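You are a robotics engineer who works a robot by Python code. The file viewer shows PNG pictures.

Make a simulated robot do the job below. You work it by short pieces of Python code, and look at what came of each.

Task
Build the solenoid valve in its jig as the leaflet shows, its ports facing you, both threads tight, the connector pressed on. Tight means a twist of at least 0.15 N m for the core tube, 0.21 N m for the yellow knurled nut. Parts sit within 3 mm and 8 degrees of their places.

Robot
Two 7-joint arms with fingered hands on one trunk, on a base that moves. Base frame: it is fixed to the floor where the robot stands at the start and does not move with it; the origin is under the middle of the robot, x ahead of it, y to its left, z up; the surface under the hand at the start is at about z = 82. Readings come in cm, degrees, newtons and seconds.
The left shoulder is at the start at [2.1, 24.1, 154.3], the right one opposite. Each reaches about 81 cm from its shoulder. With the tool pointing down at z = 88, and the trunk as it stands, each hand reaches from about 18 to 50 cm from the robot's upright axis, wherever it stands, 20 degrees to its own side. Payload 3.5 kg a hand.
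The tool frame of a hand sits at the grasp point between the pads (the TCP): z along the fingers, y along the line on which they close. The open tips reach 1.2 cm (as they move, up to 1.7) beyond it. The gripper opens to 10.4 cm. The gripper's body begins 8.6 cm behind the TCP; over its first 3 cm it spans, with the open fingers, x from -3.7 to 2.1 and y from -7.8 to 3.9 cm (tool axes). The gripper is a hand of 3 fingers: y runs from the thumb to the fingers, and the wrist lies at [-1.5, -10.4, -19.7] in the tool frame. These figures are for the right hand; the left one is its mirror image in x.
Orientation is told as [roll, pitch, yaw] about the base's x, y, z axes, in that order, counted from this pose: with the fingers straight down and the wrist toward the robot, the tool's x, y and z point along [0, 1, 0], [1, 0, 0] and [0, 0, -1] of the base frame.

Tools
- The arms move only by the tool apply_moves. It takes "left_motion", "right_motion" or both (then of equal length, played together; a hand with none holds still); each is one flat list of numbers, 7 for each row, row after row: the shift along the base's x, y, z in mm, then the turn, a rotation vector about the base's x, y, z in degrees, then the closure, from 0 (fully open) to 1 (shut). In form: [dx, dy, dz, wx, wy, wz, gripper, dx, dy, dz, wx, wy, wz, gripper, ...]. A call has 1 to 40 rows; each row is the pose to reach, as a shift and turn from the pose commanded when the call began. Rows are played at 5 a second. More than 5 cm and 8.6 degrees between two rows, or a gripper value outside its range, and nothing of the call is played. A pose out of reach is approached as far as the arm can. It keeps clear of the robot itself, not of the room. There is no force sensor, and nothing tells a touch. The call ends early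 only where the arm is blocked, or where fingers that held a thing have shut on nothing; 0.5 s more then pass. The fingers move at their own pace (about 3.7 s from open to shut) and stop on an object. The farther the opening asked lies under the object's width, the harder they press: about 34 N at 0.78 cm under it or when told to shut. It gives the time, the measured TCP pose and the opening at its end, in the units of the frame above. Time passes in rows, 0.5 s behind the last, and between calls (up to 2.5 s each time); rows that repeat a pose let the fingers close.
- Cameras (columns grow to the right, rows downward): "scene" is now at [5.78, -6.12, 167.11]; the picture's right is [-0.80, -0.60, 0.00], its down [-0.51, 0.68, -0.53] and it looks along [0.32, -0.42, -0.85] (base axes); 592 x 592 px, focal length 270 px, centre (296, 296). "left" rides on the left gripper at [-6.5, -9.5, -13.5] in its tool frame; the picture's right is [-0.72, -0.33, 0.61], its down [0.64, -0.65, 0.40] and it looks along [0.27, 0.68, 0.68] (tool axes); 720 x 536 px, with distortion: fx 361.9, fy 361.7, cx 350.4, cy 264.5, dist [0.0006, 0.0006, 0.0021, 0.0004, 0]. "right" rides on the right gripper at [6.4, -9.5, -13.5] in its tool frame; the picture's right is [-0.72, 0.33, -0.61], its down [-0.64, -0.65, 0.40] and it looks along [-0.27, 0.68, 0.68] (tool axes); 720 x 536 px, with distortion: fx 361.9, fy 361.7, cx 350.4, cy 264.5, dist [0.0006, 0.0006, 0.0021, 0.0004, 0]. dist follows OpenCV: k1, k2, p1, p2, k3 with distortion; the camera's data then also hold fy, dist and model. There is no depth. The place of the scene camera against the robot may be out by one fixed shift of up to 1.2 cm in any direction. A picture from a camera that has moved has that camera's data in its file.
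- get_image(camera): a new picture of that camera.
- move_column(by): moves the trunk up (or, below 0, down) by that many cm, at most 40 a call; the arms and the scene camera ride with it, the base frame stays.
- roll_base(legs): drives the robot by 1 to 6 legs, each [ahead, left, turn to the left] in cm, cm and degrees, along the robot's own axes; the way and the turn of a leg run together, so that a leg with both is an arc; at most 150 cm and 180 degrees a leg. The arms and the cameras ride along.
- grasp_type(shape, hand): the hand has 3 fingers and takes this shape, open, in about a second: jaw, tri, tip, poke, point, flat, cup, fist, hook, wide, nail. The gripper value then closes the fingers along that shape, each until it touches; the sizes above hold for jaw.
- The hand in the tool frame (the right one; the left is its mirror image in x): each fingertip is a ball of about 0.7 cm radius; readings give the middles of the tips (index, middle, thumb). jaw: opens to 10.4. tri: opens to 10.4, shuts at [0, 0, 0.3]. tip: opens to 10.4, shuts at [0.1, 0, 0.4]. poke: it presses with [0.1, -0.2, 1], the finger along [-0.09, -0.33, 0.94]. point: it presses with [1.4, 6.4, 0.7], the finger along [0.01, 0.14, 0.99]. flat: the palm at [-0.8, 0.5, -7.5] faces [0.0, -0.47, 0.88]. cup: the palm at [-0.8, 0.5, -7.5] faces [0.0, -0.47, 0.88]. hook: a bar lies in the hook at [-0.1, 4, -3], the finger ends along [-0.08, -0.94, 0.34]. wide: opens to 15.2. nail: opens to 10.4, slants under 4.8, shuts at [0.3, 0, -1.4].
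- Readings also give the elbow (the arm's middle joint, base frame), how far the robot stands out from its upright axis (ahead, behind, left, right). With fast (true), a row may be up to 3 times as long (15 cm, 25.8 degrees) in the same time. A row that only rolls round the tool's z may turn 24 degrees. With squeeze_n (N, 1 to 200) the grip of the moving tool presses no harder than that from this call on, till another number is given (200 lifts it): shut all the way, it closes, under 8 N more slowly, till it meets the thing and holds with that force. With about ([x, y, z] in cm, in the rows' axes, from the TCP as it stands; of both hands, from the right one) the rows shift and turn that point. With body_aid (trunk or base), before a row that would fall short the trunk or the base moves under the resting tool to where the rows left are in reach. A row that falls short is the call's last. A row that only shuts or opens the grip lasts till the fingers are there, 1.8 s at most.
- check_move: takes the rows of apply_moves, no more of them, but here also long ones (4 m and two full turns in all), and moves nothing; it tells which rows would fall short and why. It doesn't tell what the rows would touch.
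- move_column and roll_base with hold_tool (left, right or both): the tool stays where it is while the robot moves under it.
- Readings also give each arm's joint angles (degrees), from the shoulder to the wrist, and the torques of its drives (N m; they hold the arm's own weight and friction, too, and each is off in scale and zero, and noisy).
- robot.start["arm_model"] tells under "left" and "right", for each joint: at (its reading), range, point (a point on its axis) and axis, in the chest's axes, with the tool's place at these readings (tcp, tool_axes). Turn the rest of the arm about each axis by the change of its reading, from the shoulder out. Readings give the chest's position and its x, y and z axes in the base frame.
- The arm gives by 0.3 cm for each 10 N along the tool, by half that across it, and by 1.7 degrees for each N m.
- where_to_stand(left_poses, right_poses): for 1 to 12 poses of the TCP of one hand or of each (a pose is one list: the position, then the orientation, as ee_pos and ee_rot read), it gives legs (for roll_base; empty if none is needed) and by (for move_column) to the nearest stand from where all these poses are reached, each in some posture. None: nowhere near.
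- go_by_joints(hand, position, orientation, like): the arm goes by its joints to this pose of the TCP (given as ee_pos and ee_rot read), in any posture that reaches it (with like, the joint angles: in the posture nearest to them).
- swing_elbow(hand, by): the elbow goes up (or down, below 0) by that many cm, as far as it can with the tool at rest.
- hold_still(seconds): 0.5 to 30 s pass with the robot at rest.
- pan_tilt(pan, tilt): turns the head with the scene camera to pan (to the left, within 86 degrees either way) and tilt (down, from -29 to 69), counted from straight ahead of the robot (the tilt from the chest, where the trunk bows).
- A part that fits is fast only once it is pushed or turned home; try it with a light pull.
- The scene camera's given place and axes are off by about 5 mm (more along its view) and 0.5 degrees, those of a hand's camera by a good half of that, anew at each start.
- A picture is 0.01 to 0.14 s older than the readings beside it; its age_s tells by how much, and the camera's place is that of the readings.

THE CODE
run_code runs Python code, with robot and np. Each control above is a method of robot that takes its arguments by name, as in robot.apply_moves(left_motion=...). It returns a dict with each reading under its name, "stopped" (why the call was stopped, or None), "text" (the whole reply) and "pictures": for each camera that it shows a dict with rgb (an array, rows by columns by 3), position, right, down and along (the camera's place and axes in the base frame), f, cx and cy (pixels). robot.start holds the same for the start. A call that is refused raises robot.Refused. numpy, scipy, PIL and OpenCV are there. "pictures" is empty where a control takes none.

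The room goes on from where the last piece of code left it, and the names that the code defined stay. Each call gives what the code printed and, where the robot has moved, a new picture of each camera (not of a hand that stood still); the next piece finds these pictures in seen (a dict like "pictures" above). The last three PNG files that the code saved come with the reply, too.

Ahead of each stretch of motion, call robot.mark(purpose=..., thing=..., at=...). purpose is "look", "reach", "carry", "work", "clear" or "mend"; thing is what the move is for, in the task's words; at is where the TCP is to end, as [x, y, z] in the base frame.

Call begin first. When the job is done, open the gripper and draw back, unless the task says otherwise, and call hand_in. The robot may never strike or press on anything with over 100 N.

Request:
begin()

```text
The code runs in /workdir/runs/start0.
time: 0.0
left_ee_pos: [28.27, -2.21, 107.47]
left_ee_rot: [0.1, 0.0, 0.0]
left_gripper_width: 10.36
left_shape: jaw
left_fingertips: [[-0.59, 5.77, 0.31], [1.04, 5.94, 0.42], [0.0, -5.97, 0.22]]
left_joint angles: [3.8, 5.2, -62.7, 105.2, -27.1, -84.9, 61.8]
left_joint torques: [3.11, -3.41, 0.99, 4.41, -0.4, 0.26, 0.05]
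left_elbow: [5.47, 24.05, 124.08]
right_ee_pos: [29.86, -45.7, 113.42]
right_ee_rot: [0.0, 0.0, 0.1]
right_gripper_width: 10.35
right_shape: jaw
right_fingertips: [[0.55, 5.83, 0.24], [-1.02, 5.92, 0.4], [-0.05, -5.88, 0.19]]
right_joint angles: [-26.3, 100.9, -31.6, 115.7, -15.3, -21.5, 113.5]
right_joint torques: [4.42, 8.97, 3.71, 0.62, -0.15, -0.09, -0.12]
right_elbow: [5.94, -53.84, 156.64]
trunk travel left (down, up): [-63.7, 11.7]
robot x, y, heading: [-0.07, -0.15, -0.1]
stands out: [37.4, 24.0, 30.9, 60.5]
chest position: [0.18, -0.06, 154.25]
chest axes: [[1.0, 0.0, -0.0029], [0.0, 1.0, 0.0], [0.0029, 0.0, 1.0]]
head pan, tilt: [-52.8, 58.3]
at 0 s; pictures: scene, right, left
```

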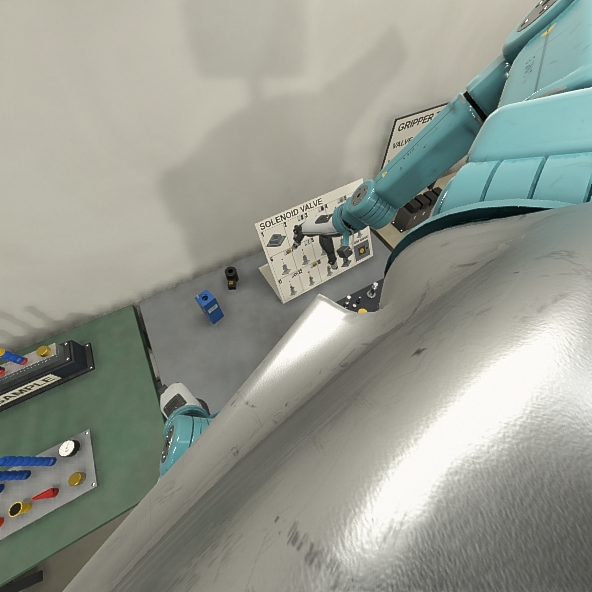

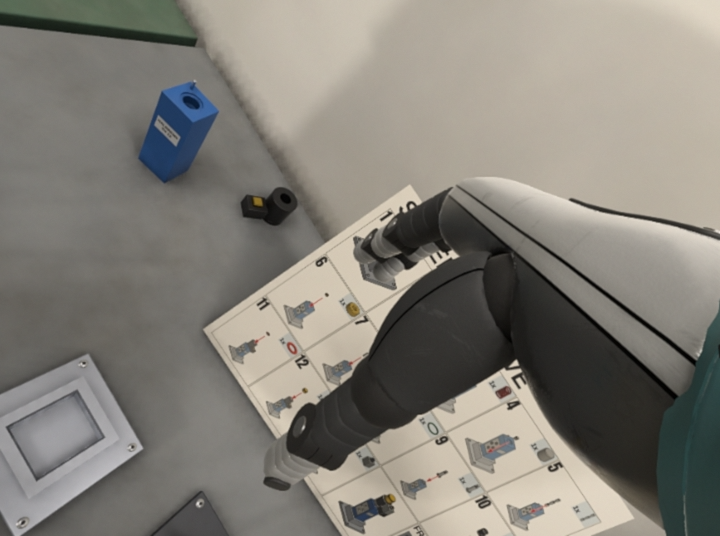

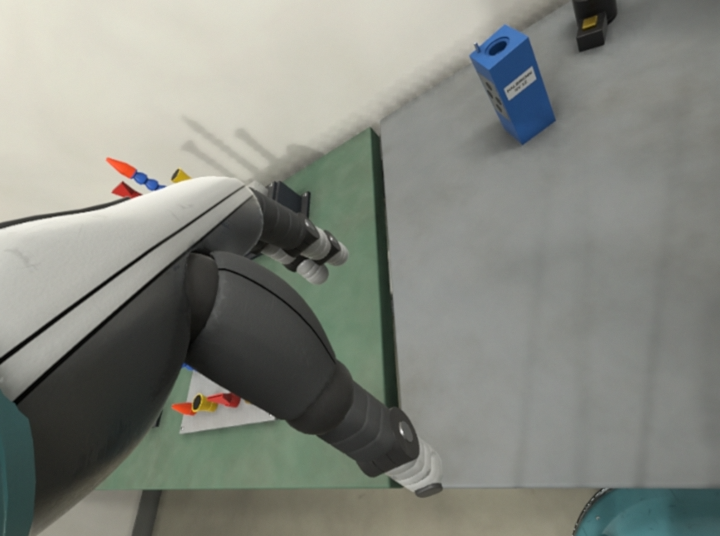

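```python
import numpy as np, cv2, json
from PIL import Image
print(robot.start.keys())
for k,v in robot.start.items():
    if k not in('pictures','text'): print(k, v)
P=robot.start['pictures']
for c,p in P.items():
    print(c,{k:(v if k!='rgb' else v.shape) for k,v in p.items()})
def save(p,name,box=None,s=1):
    im=p['rgb'] if isinstance(p,dict) else p
    if box: im=im[box[1]:box[3],box[0]:box[2]]
    im=cv2.resize(np.ascontiguousarray(im),None,fx=s,fy=s,interpolation=cv2.INTER_CUBIC)
    Image.fromarray(im).save(name)
save(P['scene'],'a.png',(180,150,420,340),5)
save(P['right'],'b.png',(190,170,650,536),3)
print([m for m in dir(robot) if not m.startswith('_')])
```

```text
dict_keys(['stopped', 'text', 'time', 'left_ee_pos', 'left_ee_rot', 'left_gripper_width', 'left_shape', 'left_fingertips', 'left_joint angles', 'left_joint torques', 'left_elbow', 'right_ee_pos', 'right_ee_rot', 'right_gripper_width', 'right_shape', 'right_fingertips', 'right_joint angles', 'right_joint torques', 'right_elbow', 'trunk travel left (down, up)', 'robot x, y, heading', 'stands out', 'chest position', 'chest axes', 'head pan, tilt', 'pictures', 'arm_model'])
stopped None
time 0.0
left_ee_pos [28.27, -2.21, 107.47]
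left_ee_rot [0.1, 0.0, 0.0]
left_gripper_width 10.36
left_shape jaw
left_fingertips [[-0.59, 5.77, 0.31], [1.04, 5.94, 0.42], [0.0, -5.97, 0.22]]
left_joint angles [3.8, 5.2, -62.7, 105.2, -27.1, -84.9, 61.8]
left_joint torques [3.11, -3.41, 0.99, 4.41, -0.4, 0.26, 0.05]
left_elbow [5.47, 24.05, 124.08]
right_ee_pos [29.86, -45.7, 113.42]
right_ee_rot [0.0, 0.0, 0.1]
right_gripper_width 10.35
right_shape jaw
right_fingertips [[0.55, 5.83, 0.24], [-1.02, 5.92, 0.4], [-0.05, -5.88, 0.19]]
right_joint angles [-26.3, 100.9, -31.6, 115.7, -15.3, -21.5, 113.5]
right_joint torques [4.42, 8.97, 3.71, 0.62, -0.15, -0.09, -0.12]
right_elbow [5.94, -53.84, 156.64]
trunk travel left (down, up) [-63.7, 11.7]
robot x, y, heading [-0.07, -0.15, -0.1]
stands out [37.4, 24.0, 30.9, 60.5]
chest position [0.18, -0.06, 154.25]
chest axes [[1.0, 0.0, -0.0029], [0.0, 1.0, 0.0], [0.0029, 0.0, 1.0]]
head pan, tilt [-52.8, 58.3]
arm_model {'left': {'at': [3.83, 5.2, -62.74, 105.18, -27.09, -84.85, 61.82], 'range': [[-66.0, 170.0], [-23.0, 147.0], [-147.0, 147.0], [2.0, 144.0], [-164.0, 164.0], [-115.0, 115.0], [-172.0, 172.0]], 'point': [[2.0, 17.35, 0.0], [2.0, 24.05, 0.0], [2.6, 24.87, -8.99], [5.33, 24.24, -30.11], [9.69, 16.0, -31.01], [17.81, -0.62, -27.0], [21.13, -0.62, -31.38]], 'axis': [[0.0, -1.0, 0.0], [0.9978, 0.0, 0.0668], [-0.0665, -0.0906, 0.9937], [-0.8841, -0.4562, -0.1008], [-0.4289, 0.8781, -0.2122], [-0.7027, -0.4719, -0.5324], [-0.6038, -0.0001, 0.7971]], 'slides': [False, False, False, False, False, False, False], 'tcp': [28.3, -2.13, -46.69], 'tool_axes': [[0.0002, 1.0, 0.0002], [1.0, -0.0002, 0.0025], [0.0025, 0.0002, -1.0]]}, 'right': {'at': [-26.34, 100.85, -31.62, 115.68, -15.27, -21.48, 113.5], 'range': [[-66.0, 170.0], [-23.0, 147.0], [-147.0, 147.0], [2.0, 144.0], [-164.0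, 164.0], [-115.0, 115.0], [-172.0, 172.0]], 'point': [[2.0, -17.35, 0.0], [2.0, -24.05, 0.0], [2.76, -32.94, 1.53], [6.05, -53.96, 2.68], [10.91, -53.62, -5.32], [19.35, -47.25, -21.02], [22.67, -47.25, -25.4]], 'axis': [[0.0, -1.0, 0.0], [-0.8962, 0.0, 0.4436], [0.0835, -0.9821, 0.1687], [0.8409, 0.1603, 0.5169], [0.4457, 0.3366, -0.8295], [0.7304, 0.399, 0.5544], [0.6043, 0.0009, -0.7968]], 'slides': [False, False, False, False, False, False, False], 'tcp': [29.85, -45.72, -40.71], 'tool_axes': [[-0.0008, 1.0, 0.0005], [1.0, 0.0008, 0.0031], [0.0031, 0.0005, -1.0]]}}
scene {'position': array([  5.78,  -6.12, 167.11]), 'right': array([-0.7964, -0.6048,  0.    ]), 'down': array([-0.5144,  0.6774, -0.5259]), 'along': array([ 0.3181, -0.4189, -0.8505]), 'f': 270.4, 'cx': 296.0, 'cy': 296.0, 'age_s': 0.046, 'rgb': (592, 592, 3)}
right {'position': array([ 20.29, -39.26, 126.89]), 'right': array([ 0.3271, -0.7186,  0.6137]), 'down': array([-0.6521, -0.6416, -0.4038]), 'along': array([ 0.6839, -0.2681, -0.6785]), 'f': 361.9, 'cx': 350.4, 'cy': 264.5, 'fy': 361.7, 'dist': array([0.0006, 0.0006, 0.0021, 0.0004, 0.    ]), 'model': 'radial', 'age_s': 0.029, 'rgb': (536, 720, 3)}
left {'position': array([ 18.87,  -8.61, 120.92]), 'right': array([-0.3255, -0.7202, -0.6127]), 'down': array([-0.6529,  0.64  , -0.4053]), 'along': array([ 0.684 ,  0.268 , -0.6785]), 'f': 361.9, 'cx': 350.4, 'cy': 264.5, 'fy': 361.7, 'dist': array([0.0006, 0.0006, 0.0021, 0.0004, 0.    ]), 'model': 'radial', 'age_s': 0.048, 'rgb': (536, 720, 3)}
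['Refused', 'start']
at 0 s; pictures: a.png, b.png
```

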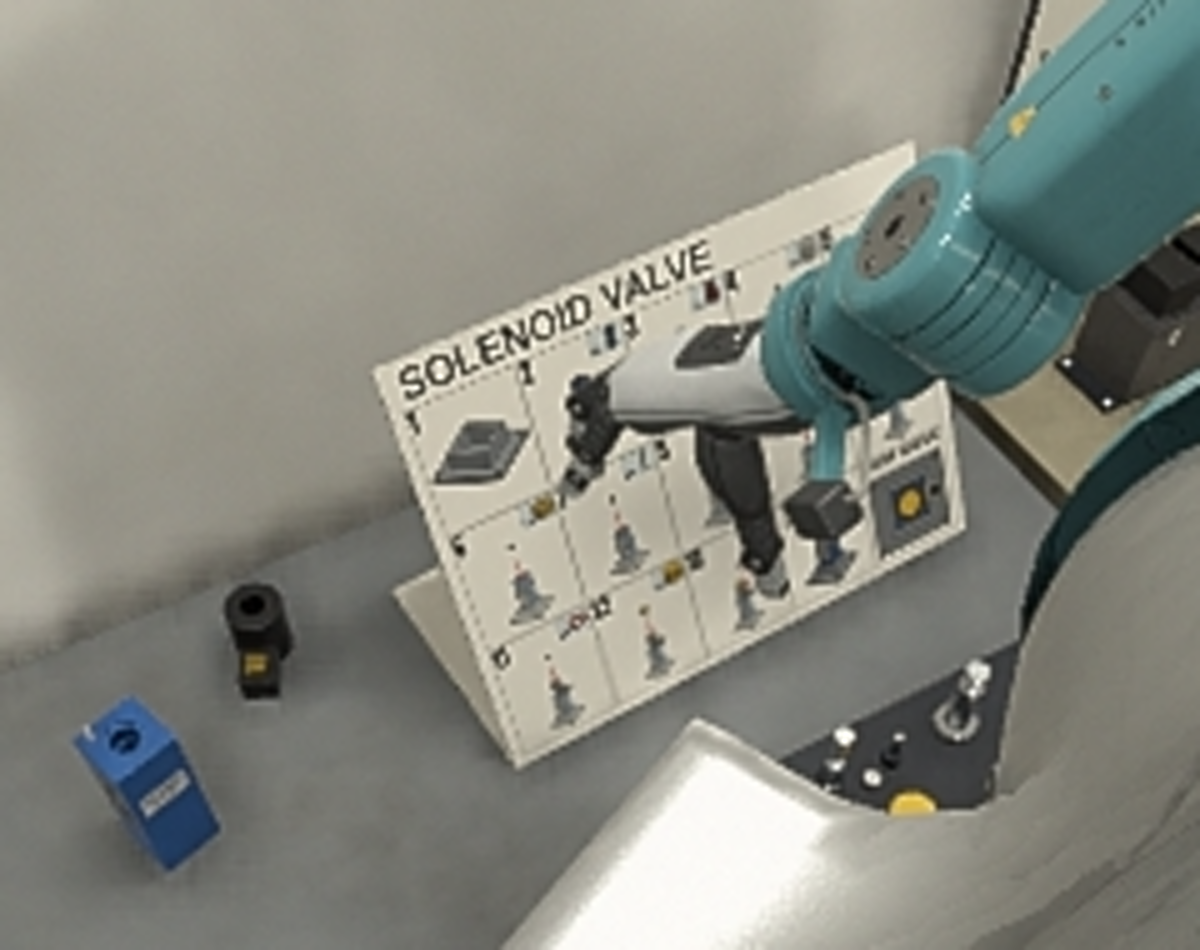

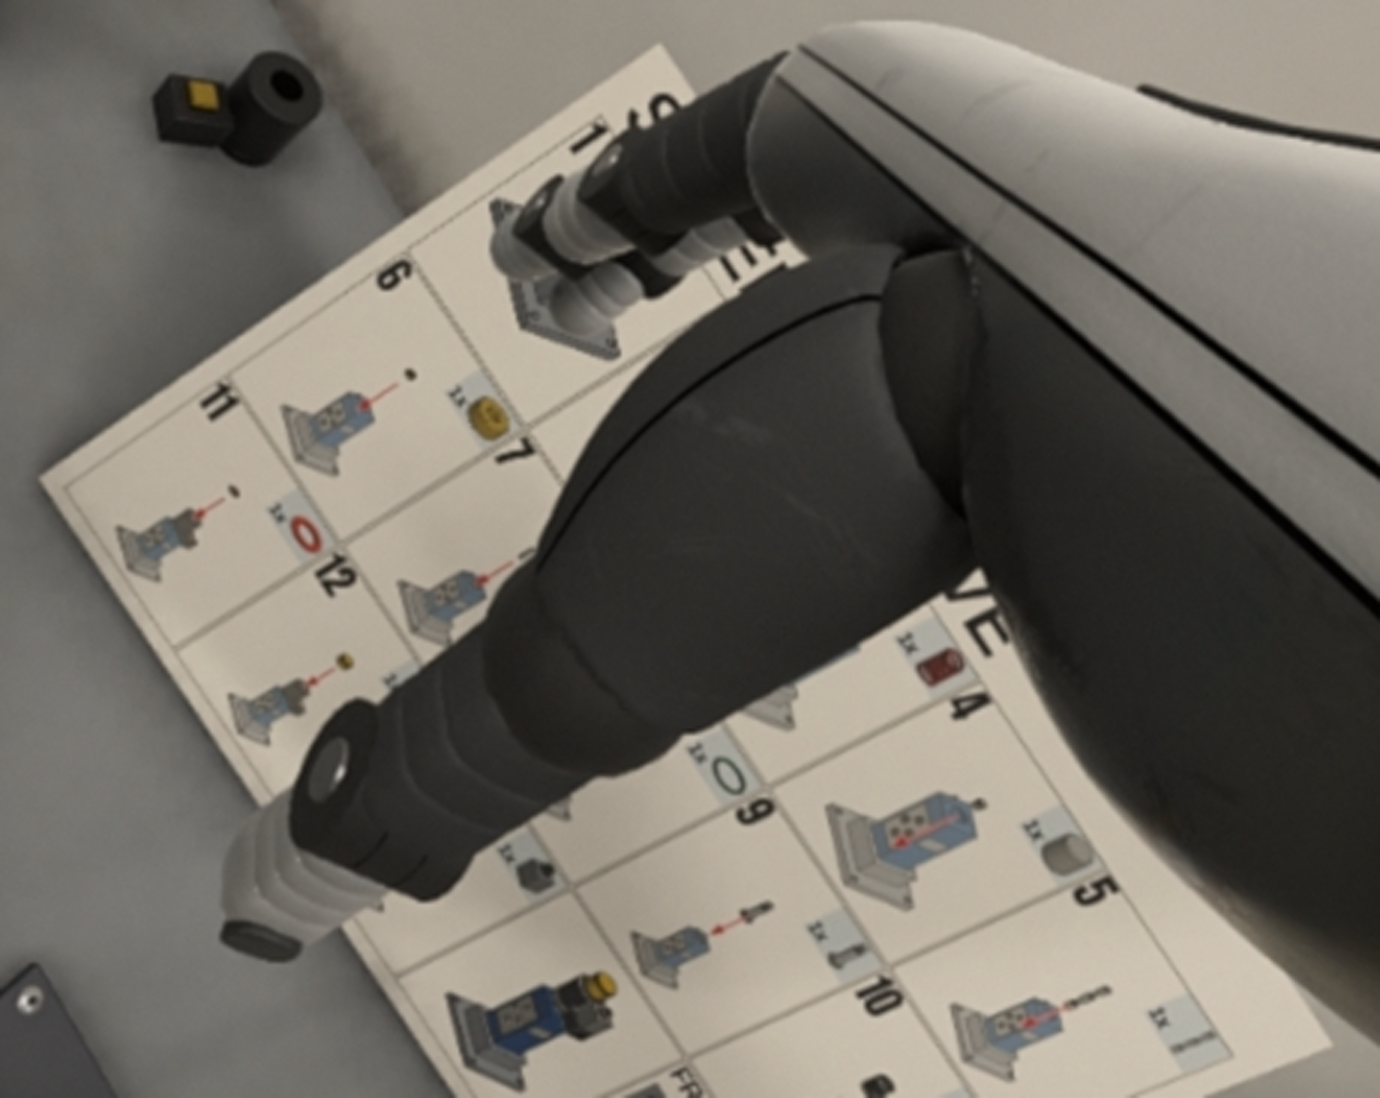

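```python
from scipy.spatial.transform import Rotation as Rot
def ray(p,u,v):
    fx=p['f']; fy=p.get('fy',fx)
    if 'dist' in p:
        K=np.array([[fx,0,p['cx']],[0,fy,p['cy']],[0,0,1.]])
        x,y=cv2.undistortPoints(np.array([[[u,v]]],float),K,np.array(p['dist']))[0,0]
    else: x,y=(u-p['cx'])/fx,(v-p['cy'])/fy
    d=p['right']*x+p['down']*y+p['along']
    return np.array(p['position'],float),d/np.linalg.norm(d)
def onz(p,u,v,z):
    o,d=ray(p,u,v); return o+d*(z-o[2])/d[2]
def proj(p,X):
    X=np.asarray(X,float); d=X-p['position']
    zz=d@p['along']; x=(d@p['right'])/zz; y=(d@p['down'])/zz
    if 'dist' in p:
        k1,k2,p1,p2,k3=p['dist']; r2=x*x+y*y; k=1+k1*r2+k2*r2*r2
        x,y=x*k+2*p1*x*y+p2*(r2+2*x*x), y*k+p1*(r2+2*y*y)+2*p2*x*y
    return np.stack([p['cx']+p['f']*x,p['cy']+p.get('fy',p['f'])*y],-1)
def tri(obs):
    A=np.zeros((3,3));b=np.zeros(3);rs=[]
    for p,u,v in obs:
        o,d=ray(p,u,v);M=np.eye(3)-np.outer(d,d);A+=M;b+=M@o;rs.append((o,M))
    X=np.linalg.solve(A,b)
    return X.round(2),[round(float(np.linalg.norm(M@(X-o))),2) for o,M in rs]
def planeview(p,O,ex,ey,w,h,s):
    gx,gy=np.meshgrid(np.arange(int(w*s))/s,np.arange(int(h*s))/s)
    X=np.asarray(O)+gx[...,None]*np.asarray(ex)+gy[...,None]*np.asarray(ey)
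    uv=proj(p,X).astype(np.float32)
    uv[((X-p['position'])@p['along'])<=0.5]=-100
    return cv2.remap(p['rgb'],uv[...,0],uv[...,1],cv2.INTER_CUBIC)
def topview(p,z,x0,x1,y0,y1,s,name=None,grid=5):
    im=planeview(p,[x1,y1,z],[0,-1,0],[-1,0,0],y1-y0,x1-x0,s).copy()
    if grid:
        ov=im.copy()
        for x in np.arange(np.ceil(x0/grid)*grid,x1,grid):
            r=int(round((x1-x)*s)); cv2.line(ov,(0,r),(im.shape[1],r),(0,255,0),1); cv2.putText(im,'%g'%x,(2,r-2),0,0.45,(255,255,0),1);cv2.putText(ov,'%g'%x,(2,r-2),0,0.45,(255,255,0),1)
        for y in np.arange(np.ceil(y0/grid)*grid,y1,grid):
            c=int(round((y1-y)*s)); cv2.line(ov,(c,0),(c,im.shape[0]),(0,255,0),1); cv2.putText(im,'%g'%y,(c+2,12),0,0.45,(255,255,0),1);cv2.putText(ov,'%g'%y,(c+2,12),0,0.45,(255,255,0),1)
        im=cv2.addWeighted(im,0.75,ov,0.25,0)
    if name: Image.fromarray(im).save(name)
    return im
np.set_printoptions(suppress=True,precision=2,linewidth=150)
P0=P
print('body hole',tri([(P['scene'],204.7,297.5),(P['right'],191.5,101),(P['left'],498,46)]))
print('body corner bottom',tri([(P['scene'],213.5,323.5),(P['right'],165,182),(P['left'],554,120)]))
print('coil hole',tri([(P['scene'],230.5,271),(P['right'],285,198)]))
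print('leaflet BL',tri([(P['scene'],283.3,303.5),(P['right'],203,329)]))
print('leaflet TL',tri([(P['scene'],254.6,223.5),(P['right'],410,184.5)]))
topview(P['right'],82,0,70,-80,10,12,'a.png')
topview(P['left'],82,0,70,-80,10,12,'b.png')
topview(P['scene'],82,0,70,-80,10,12,'c.png')
```

```text
body hole (array([ 55.95, -24.59,  94.09]), [0.42, 0.2, 0.25])
body corner bottom (array([ 55.12, -25.21,  79.69]), [3.04, 1.06, 2.09])
coil hole (array([ 62.62, -40.26,  85.92]), [0.28, 0.28])
leaflet BL (array([ 40.18, -43.38,  80.55]), [0.24, 0.24])
leaflet TL (array([ 53.86, -48.46, 108.22]), [0.15, 0.15])
at 0 s; pictures: a.png, b.png, c.png
```

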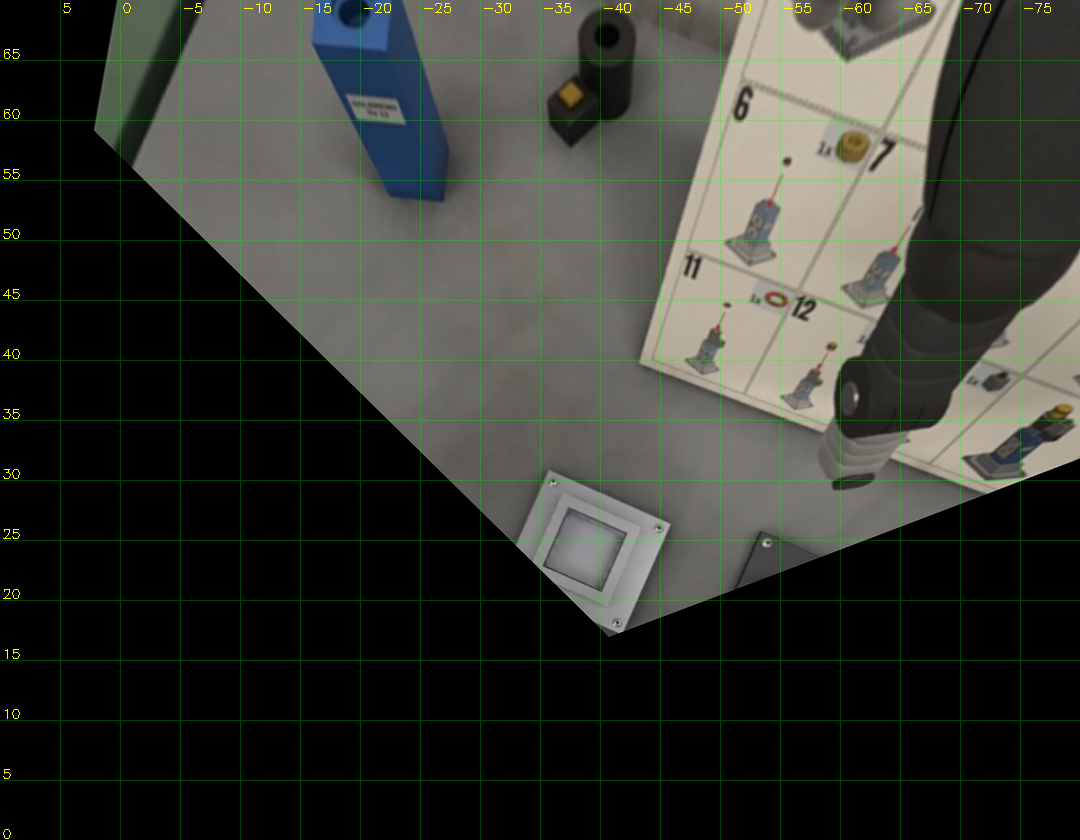

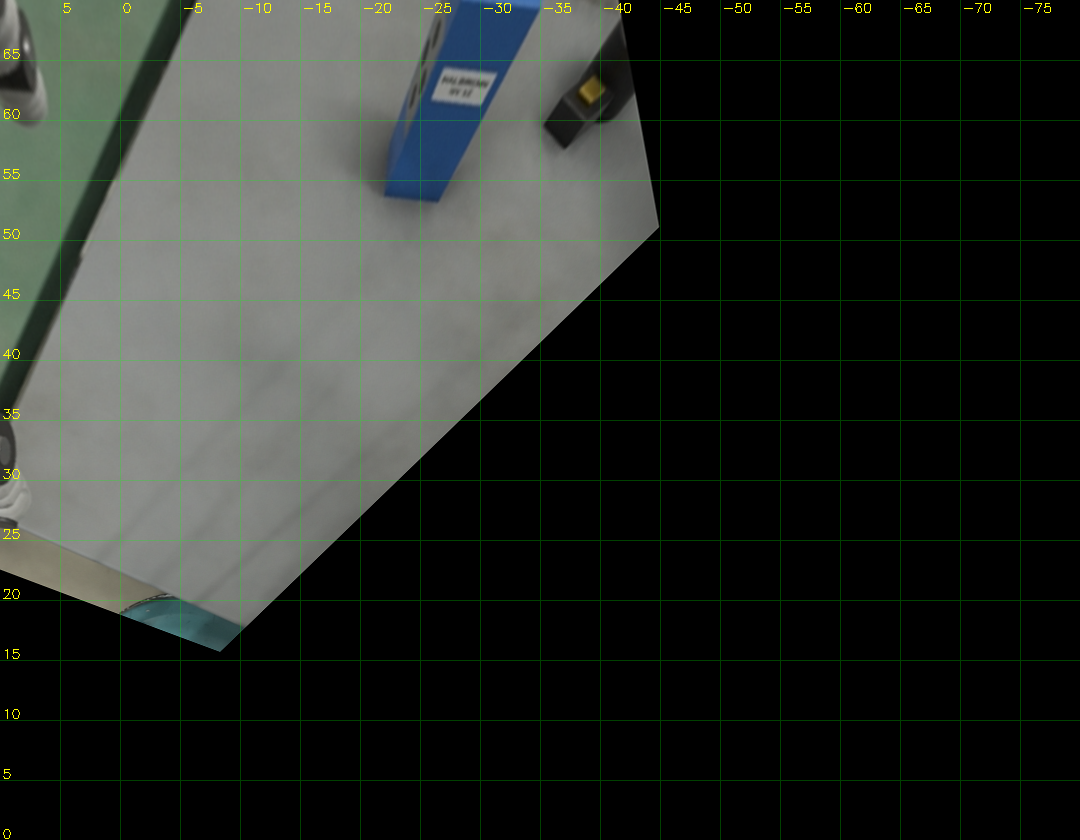

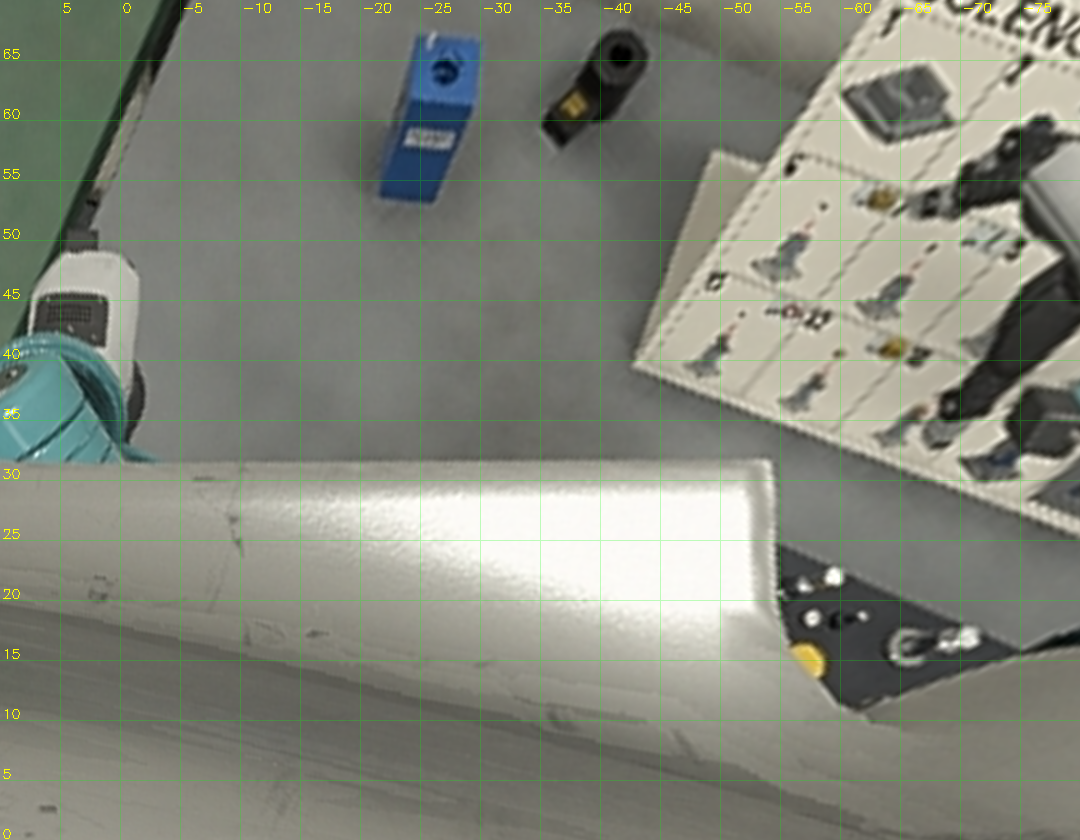

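```python
a=onz(P['left'],100,489.5,82); b=onz(P['left'],715,487,82); print(a,b,np.degrees(np.arctan2(-(a-b)[0],(a-b)[1])))
a=onz(P['left'],450,488,82); print(a,b,np.degrees(np.arctan2(-(a-b)[0],(a-b)[1])))
a=onz(P['right'],88,354,82.5); b=onz(P['right'],143,448,82.5); print(a,b,np.degrees(np.arctan2(-(a-b)[0],(a-b)[1])))
for uv in [(283.3,303.5),(373,255.5),(393,250),(372,231),(137,304)]:
    print(uv,onz(P['scene'],*uv,82))
for poses in ([[62.6,-40.3,85,0,0,-24]],[[62.6,-40.3,85,0,-30,-24]],[[56,-24.5,92,0,0,-5]]):
    r=robot.where_to_stand(left_poses=poses); print(r['text'])
r=robot.where_to_stand(right_poses=[[24.3,-38.8,100,0,0,-24],[15,-65,84,0,0,-24]]); print(r['text'])
save(P['left'],'a.png',(440,0,660,160),5)
save(P['right'],'b.png',(120,60,320,240),5)
save(P['right'],'c.png',(0,340,240,536),5)
```

```text
[57.68 80.63 82.  ] [ 17.87 -10.22  82.  ] -23.666974709075934
[25.73  7.88 82.  ] [ 17.87 -10.22  82.  ] -23.496603202065774
[ 30.69 -35.82  82.5 ] [ 26.32 -45.77  82.5 ] -23.72824257779332
(283.3, 303.5) [ 39.35 -42.69  82.  ]
(373, 255.5) [ 24.35 -82.5   82.  ]
(393, 250) [ 19.19 -90.12  82.  ]
(372, 231) [ 31.39 -94.48  82.  ]
(137, 304) [ 81.57 -10.37  82.  ]
legs: [[0.0, -22.5, 0.0], [0.0, 0.0, -30.0]]
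by: -40.0
legs: [[0.0, -22.5, 0.0], [0.0, 0.0, -15.0]]
by: -40.0
legs: [[0.0, -15.0, 0.0], [0.0, 0.0, -15.0]]
by: -30.0
legs: [[0.0, -15.0, 0.0]]
by: -10.0
at 0 s; pictures: scene, a.png, b.png, c.png
```

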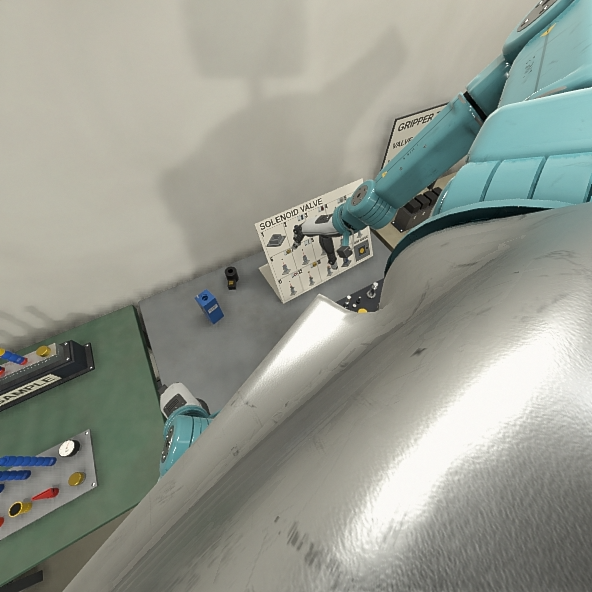

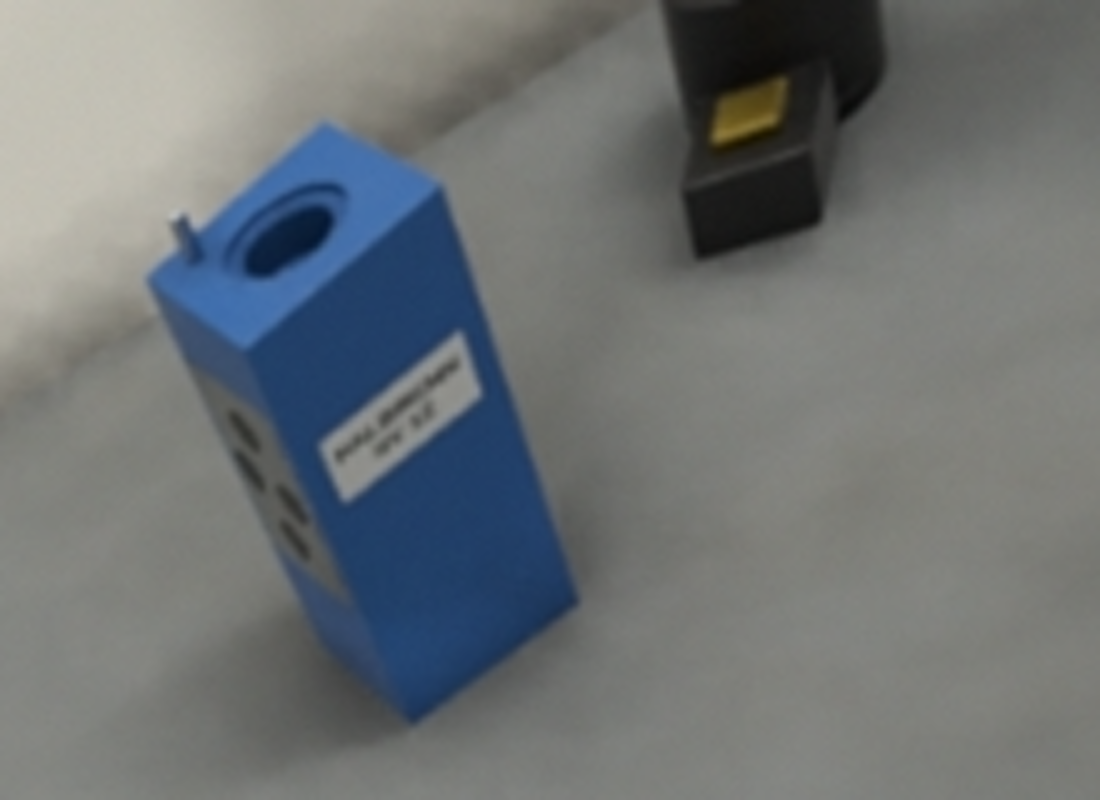

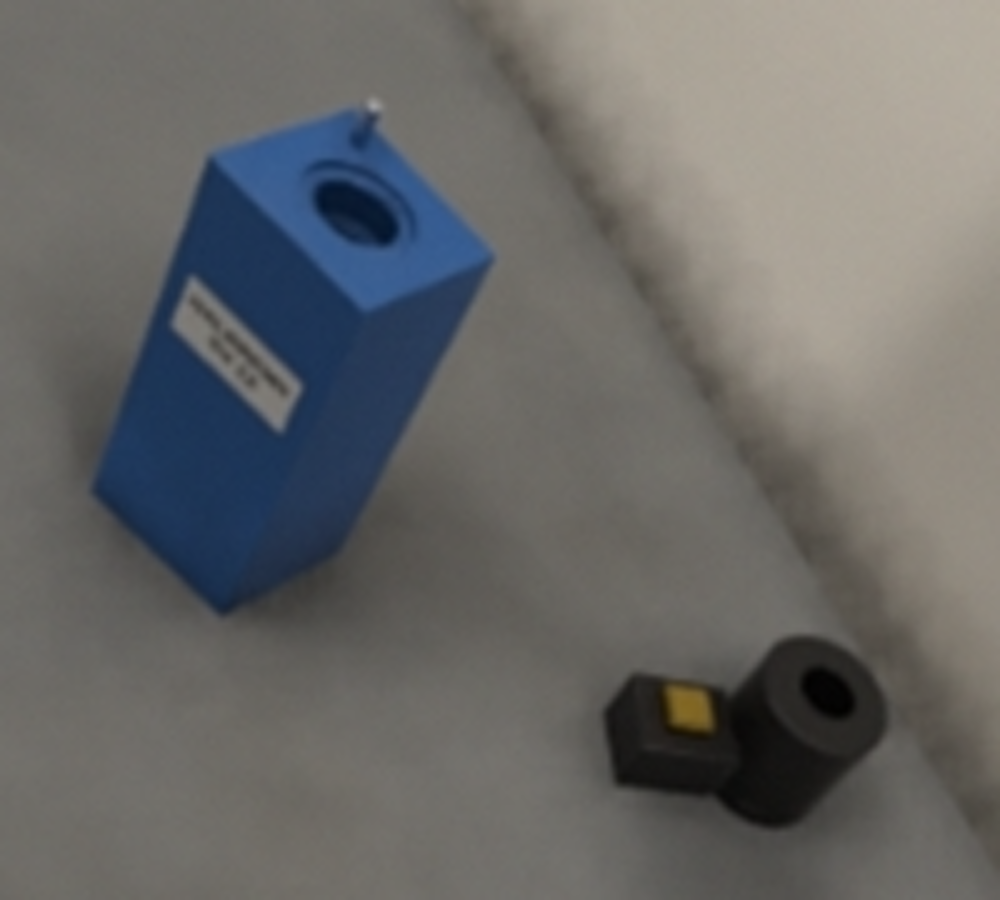

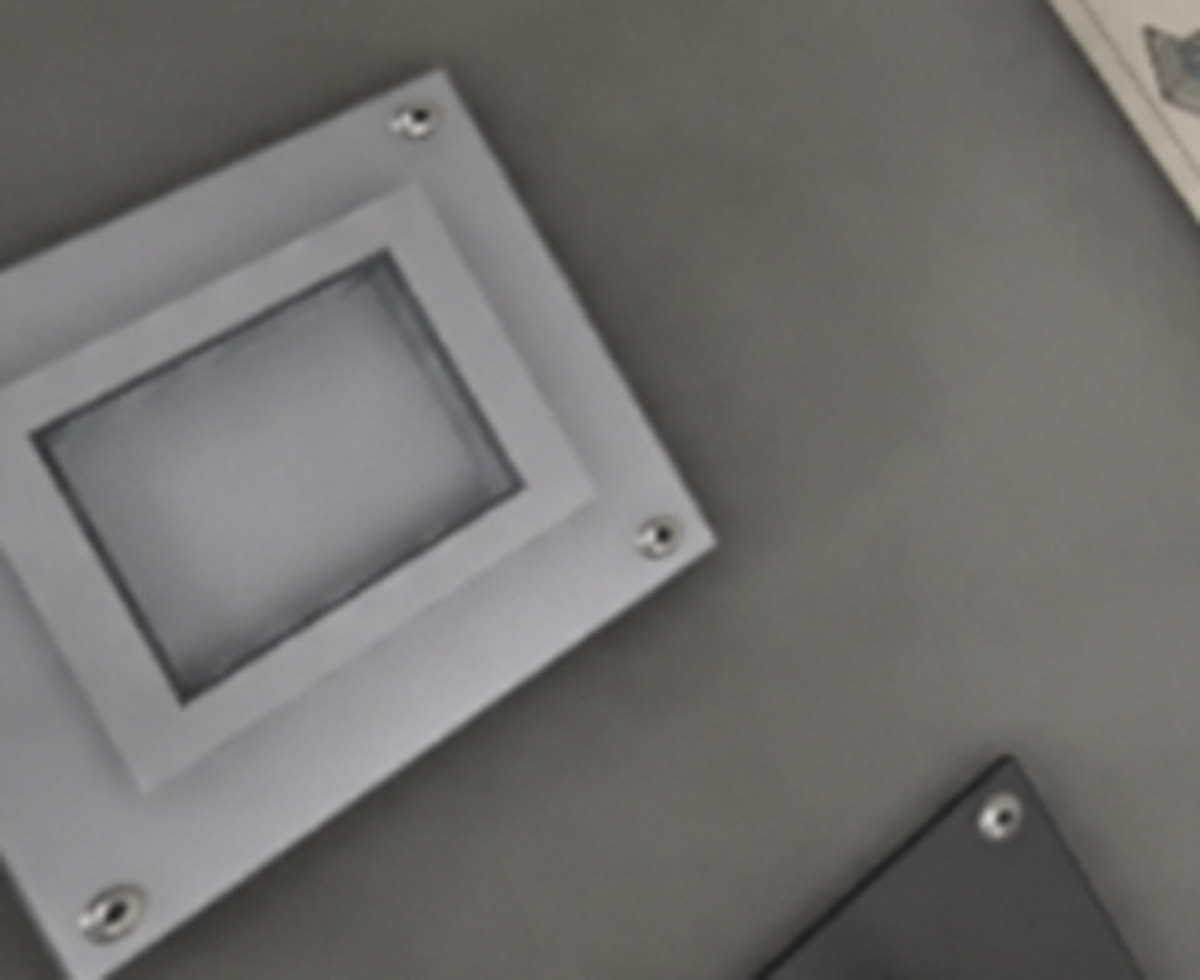

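```python
H=np.radians(-23.6)
RB=Rot.from_euler('z',H).as_matrix()   # bench axes -> base
OB=RB@np.array([0,-22.,0])             # bench-frame origin = the stand
def b2w(p): return OB+np.asarray(p,float)@RB.T
def w2b(p): return (np.asarray(p,float)-OB)@RB
def cb(p):
    q=dict(p); q['position']=w2b(p['position'])
    for k in('right','down','along'): q[k]=np.asarray(p[k])@RB
    return q
robot.mark(purpose='reach',thing='jig and valve parts',at=[float(x) for x in b2w([29.9,-45.6,113.4])])
r=robot.roll_base(legs=[[-4.5,-21.55,-23.5]]); print(r['text'])
robot.mark(purpose='look',thing='leaflet and parts',at=[float(x) for x in r['right_ee_pos']])
r=robot.pan_tilt(pan=-8,tilt=58); print(r['text'])
```

```text
time: 2.3
left_ee_pos: [16.62, -33.01, 107.43]
left_ee_rot: [0.0, 0.0, -23.1]
left_gripper_width: 10.36
left_shape: jaw
left_fingertips: [[-0.59, 5.77, 0.31], [1.04, 5.94, 0.42], [0.0, -5.97, 0.22]]
left_joint angles: [3.8, 5.2, -62.7, 105.2, -27.1, -84.9, 61.8]
left_joint torques: [2.93, -3.56, 0.9, 4.49, -0.38, 0.29, 0.04]
left_elbow: [5.95, -0.08, 124.02]
right_ee_pos: [0.96, -73.79, 113.62]
right_ee_rot: [0.0, 0.0, -23.1]
right_gripper_width: 10.37
right_shape: jaw
right_fingertips: [[0.55, 5.83, 0.24], [-1.02, 5.92, 0.4], [-0.05, -5.88, 0.19]]
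right_joint angles: [-26.3, 100.9, -31.6, 115.7, -15.3, -21.5, 113.5]
right_joint torques: [4.43, 9.45, 3.82, 0.69, -0.05, -0.18, -0.11]
right_elbow: [-23.99, -72.15, 156.86]
trunk travel left (down, up): [-63.7, 11.7]
robot x, y, heading: [-8.43, -19.77, -23.5]
stands out: [37.5, 24.0, 31.0, 60.4]
chest position: [-8.48, -20.15, 154.29]
chest axes: [[0.9196, -0.3929, -0.0031], [0.3929, 0.9196, -0.0006], [0.003, -0.0007, 1.0]]
head pan, tilt: [-52.8, 58.3]
time: 3.9
left_ee_pos: [16.51, -33.2, 107.47]
left_ee_rot: [0.0, 0.0, -23.1]
left_gripper_width: 10.36
left_shape: jaw
left_fingertips: [[-0.59, 5.77, 0.31], [1.04, 5.94, 0.42], [0.0, -5.97, 0.22]]
left_joint angles: [3.8, 5.2, -62.7, 105.2, -27.1, -84.9, 61.8]
left_joint torques: [3.02, -3.33, 1.03, 4.44, -0.39, 0.26, 0.05]
left_elbow: [5.95, -0.08, 124.02]
right_ee_pos: [0.87, -73.9, 113.5]
right_ee_rot: [0.0, 0.0, -23.1]
right_gripper_width: 10.37
right_shape: jaw
right_fingertips: [[0.55, 5.83, 0.24], [-1.02, 5.92, 0.4], [-0.05, -5.88, 0.19]]
right_joint angles: [-26.3, 100.9, -31.6, 115.7, -15.3, -21.5, 113.5]
right_joint torques: [4.25, 8.87, 3.84, 0.57, -0.16, -0.11, -0.12]
right_elbow: [-23.99, -72.15, 156.86]
trunk travel left (down, up): [-63.7, 11.7]
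robot x, y, heading: [-8.44, -19.78, -23.5]
stands out: [37.4, 24.0, 30.9, 60.5]
chest position: [-8.48, -20.0, 154.27]
chest axes: [[0.9195, -0.393, -0.0029], [0.393, 0.9195, 0.0], [0.0027, -0.0011, 1.0]]
head pan, tilt: [-8.0, 58.0]
at 4 s; pictures: scene, right, left
```

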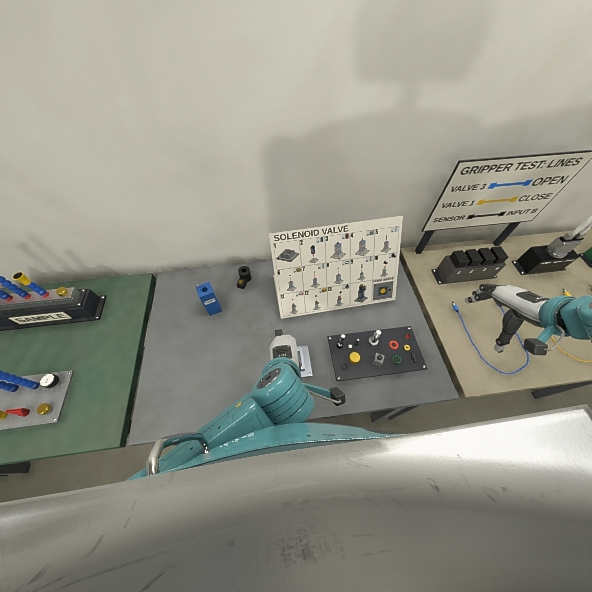

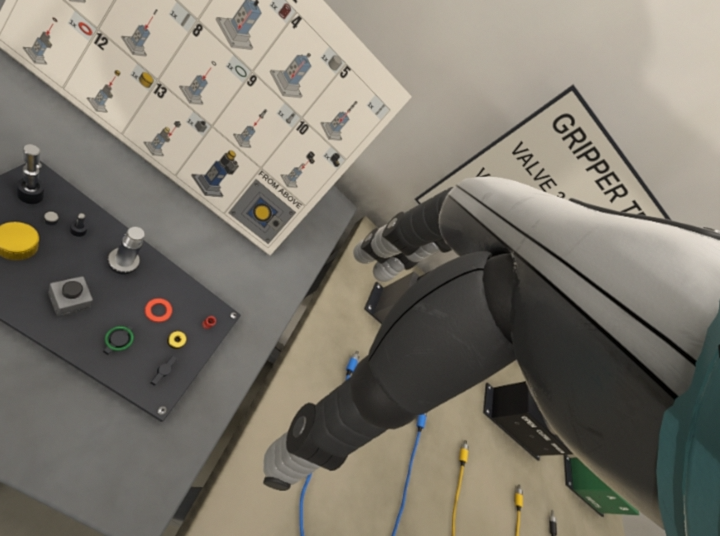

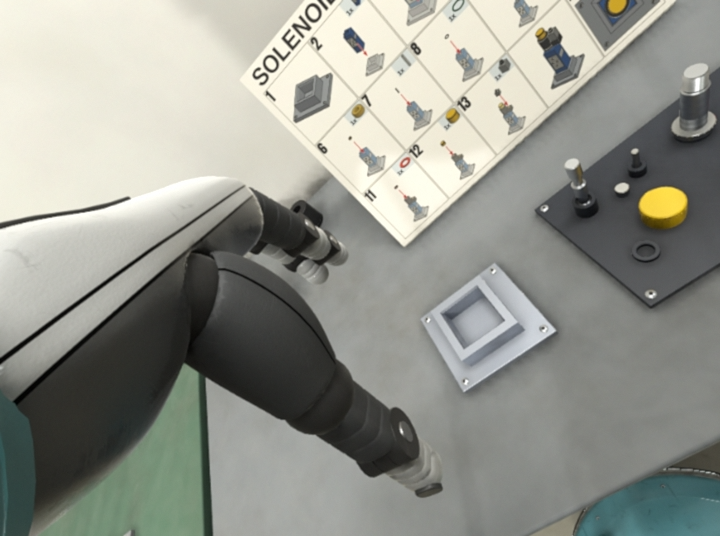

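```python
def snap(cam,n=4):
    ps=[robot.get_image(camera=cam)['pictures'][cam] for i in range(n)]
    q=dict(ps[-1]); q['rgb']=np.mean([p['rgb'].astype(np.float32) for p in ps],0).round().astype(np.uint8)
    for k in('position','right','down','along'): q[k]=np.mean([p[k] for p in ps],0)
    return cb(q)
S1={c:snap(c,6) for c in('scene','left','right')}
for c in S1: print(c,S1[c]['position'],S1[c]['along'])
S=S1
BL=tri([(S['scene'],281,318.5),(S['left'],404.5,247),(cb(P0['right']),203,329)]);print(BL)
TL=tri([(S['scene'],268.5,233),(S['left'],240,80),(cb(P0['right']),410,184.5)]);print(TL)
BR=tri([(S['scene'],396,300.5),(S['right'],271,254)]);print(BR)
TR=tri([(S['scene'],403.5,215.5),(S['right'],411,96),(cb(P0['right']),634,518)]);print(TR)
O=TL[0]+np.array([0,0.5,0]); ex=np.array([0,-1,0.]); ey=BL[0]-TL[0]; ey[1]=0; h=np.linalg.norm(ey); ey/=h
LEAF=(O,ex,ey,44,h+1)
Image.fromarray(planeview(S['right'],*LEAF,32)).save('a.png')
Image.fromarray(planeview(S['left'],*LEAF,32)).save('b.png')
Image.fromarray(planeview(cb(P0['right']),*LEAF,32)).save('c.png')
```

```text
scene [  8.95  -0.84 167.14] [ 0.53 -0.07 -0.85]
left [ 19.06  -8.15 121.  ] [ 0.68  0.27 -0.68]
right [ 20.86 -38.91 126.81] [ 0.69 -0.26 -0.68]
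(array([53.39, -1.44, 82.16]), [0.36, 0.26, 0.44])
(array([ 68.62,  -0.68, 108.36]), [0.24, 0.05, 0.28])
(array([ 54.26, -43.38,  83.83]), [0.38, 0.38])
(array([ 70.37, -42.85, 108.55]), [0.22, 0.15, 0.2])
at 4 s; pictures: a.png, b.png, c.png
```

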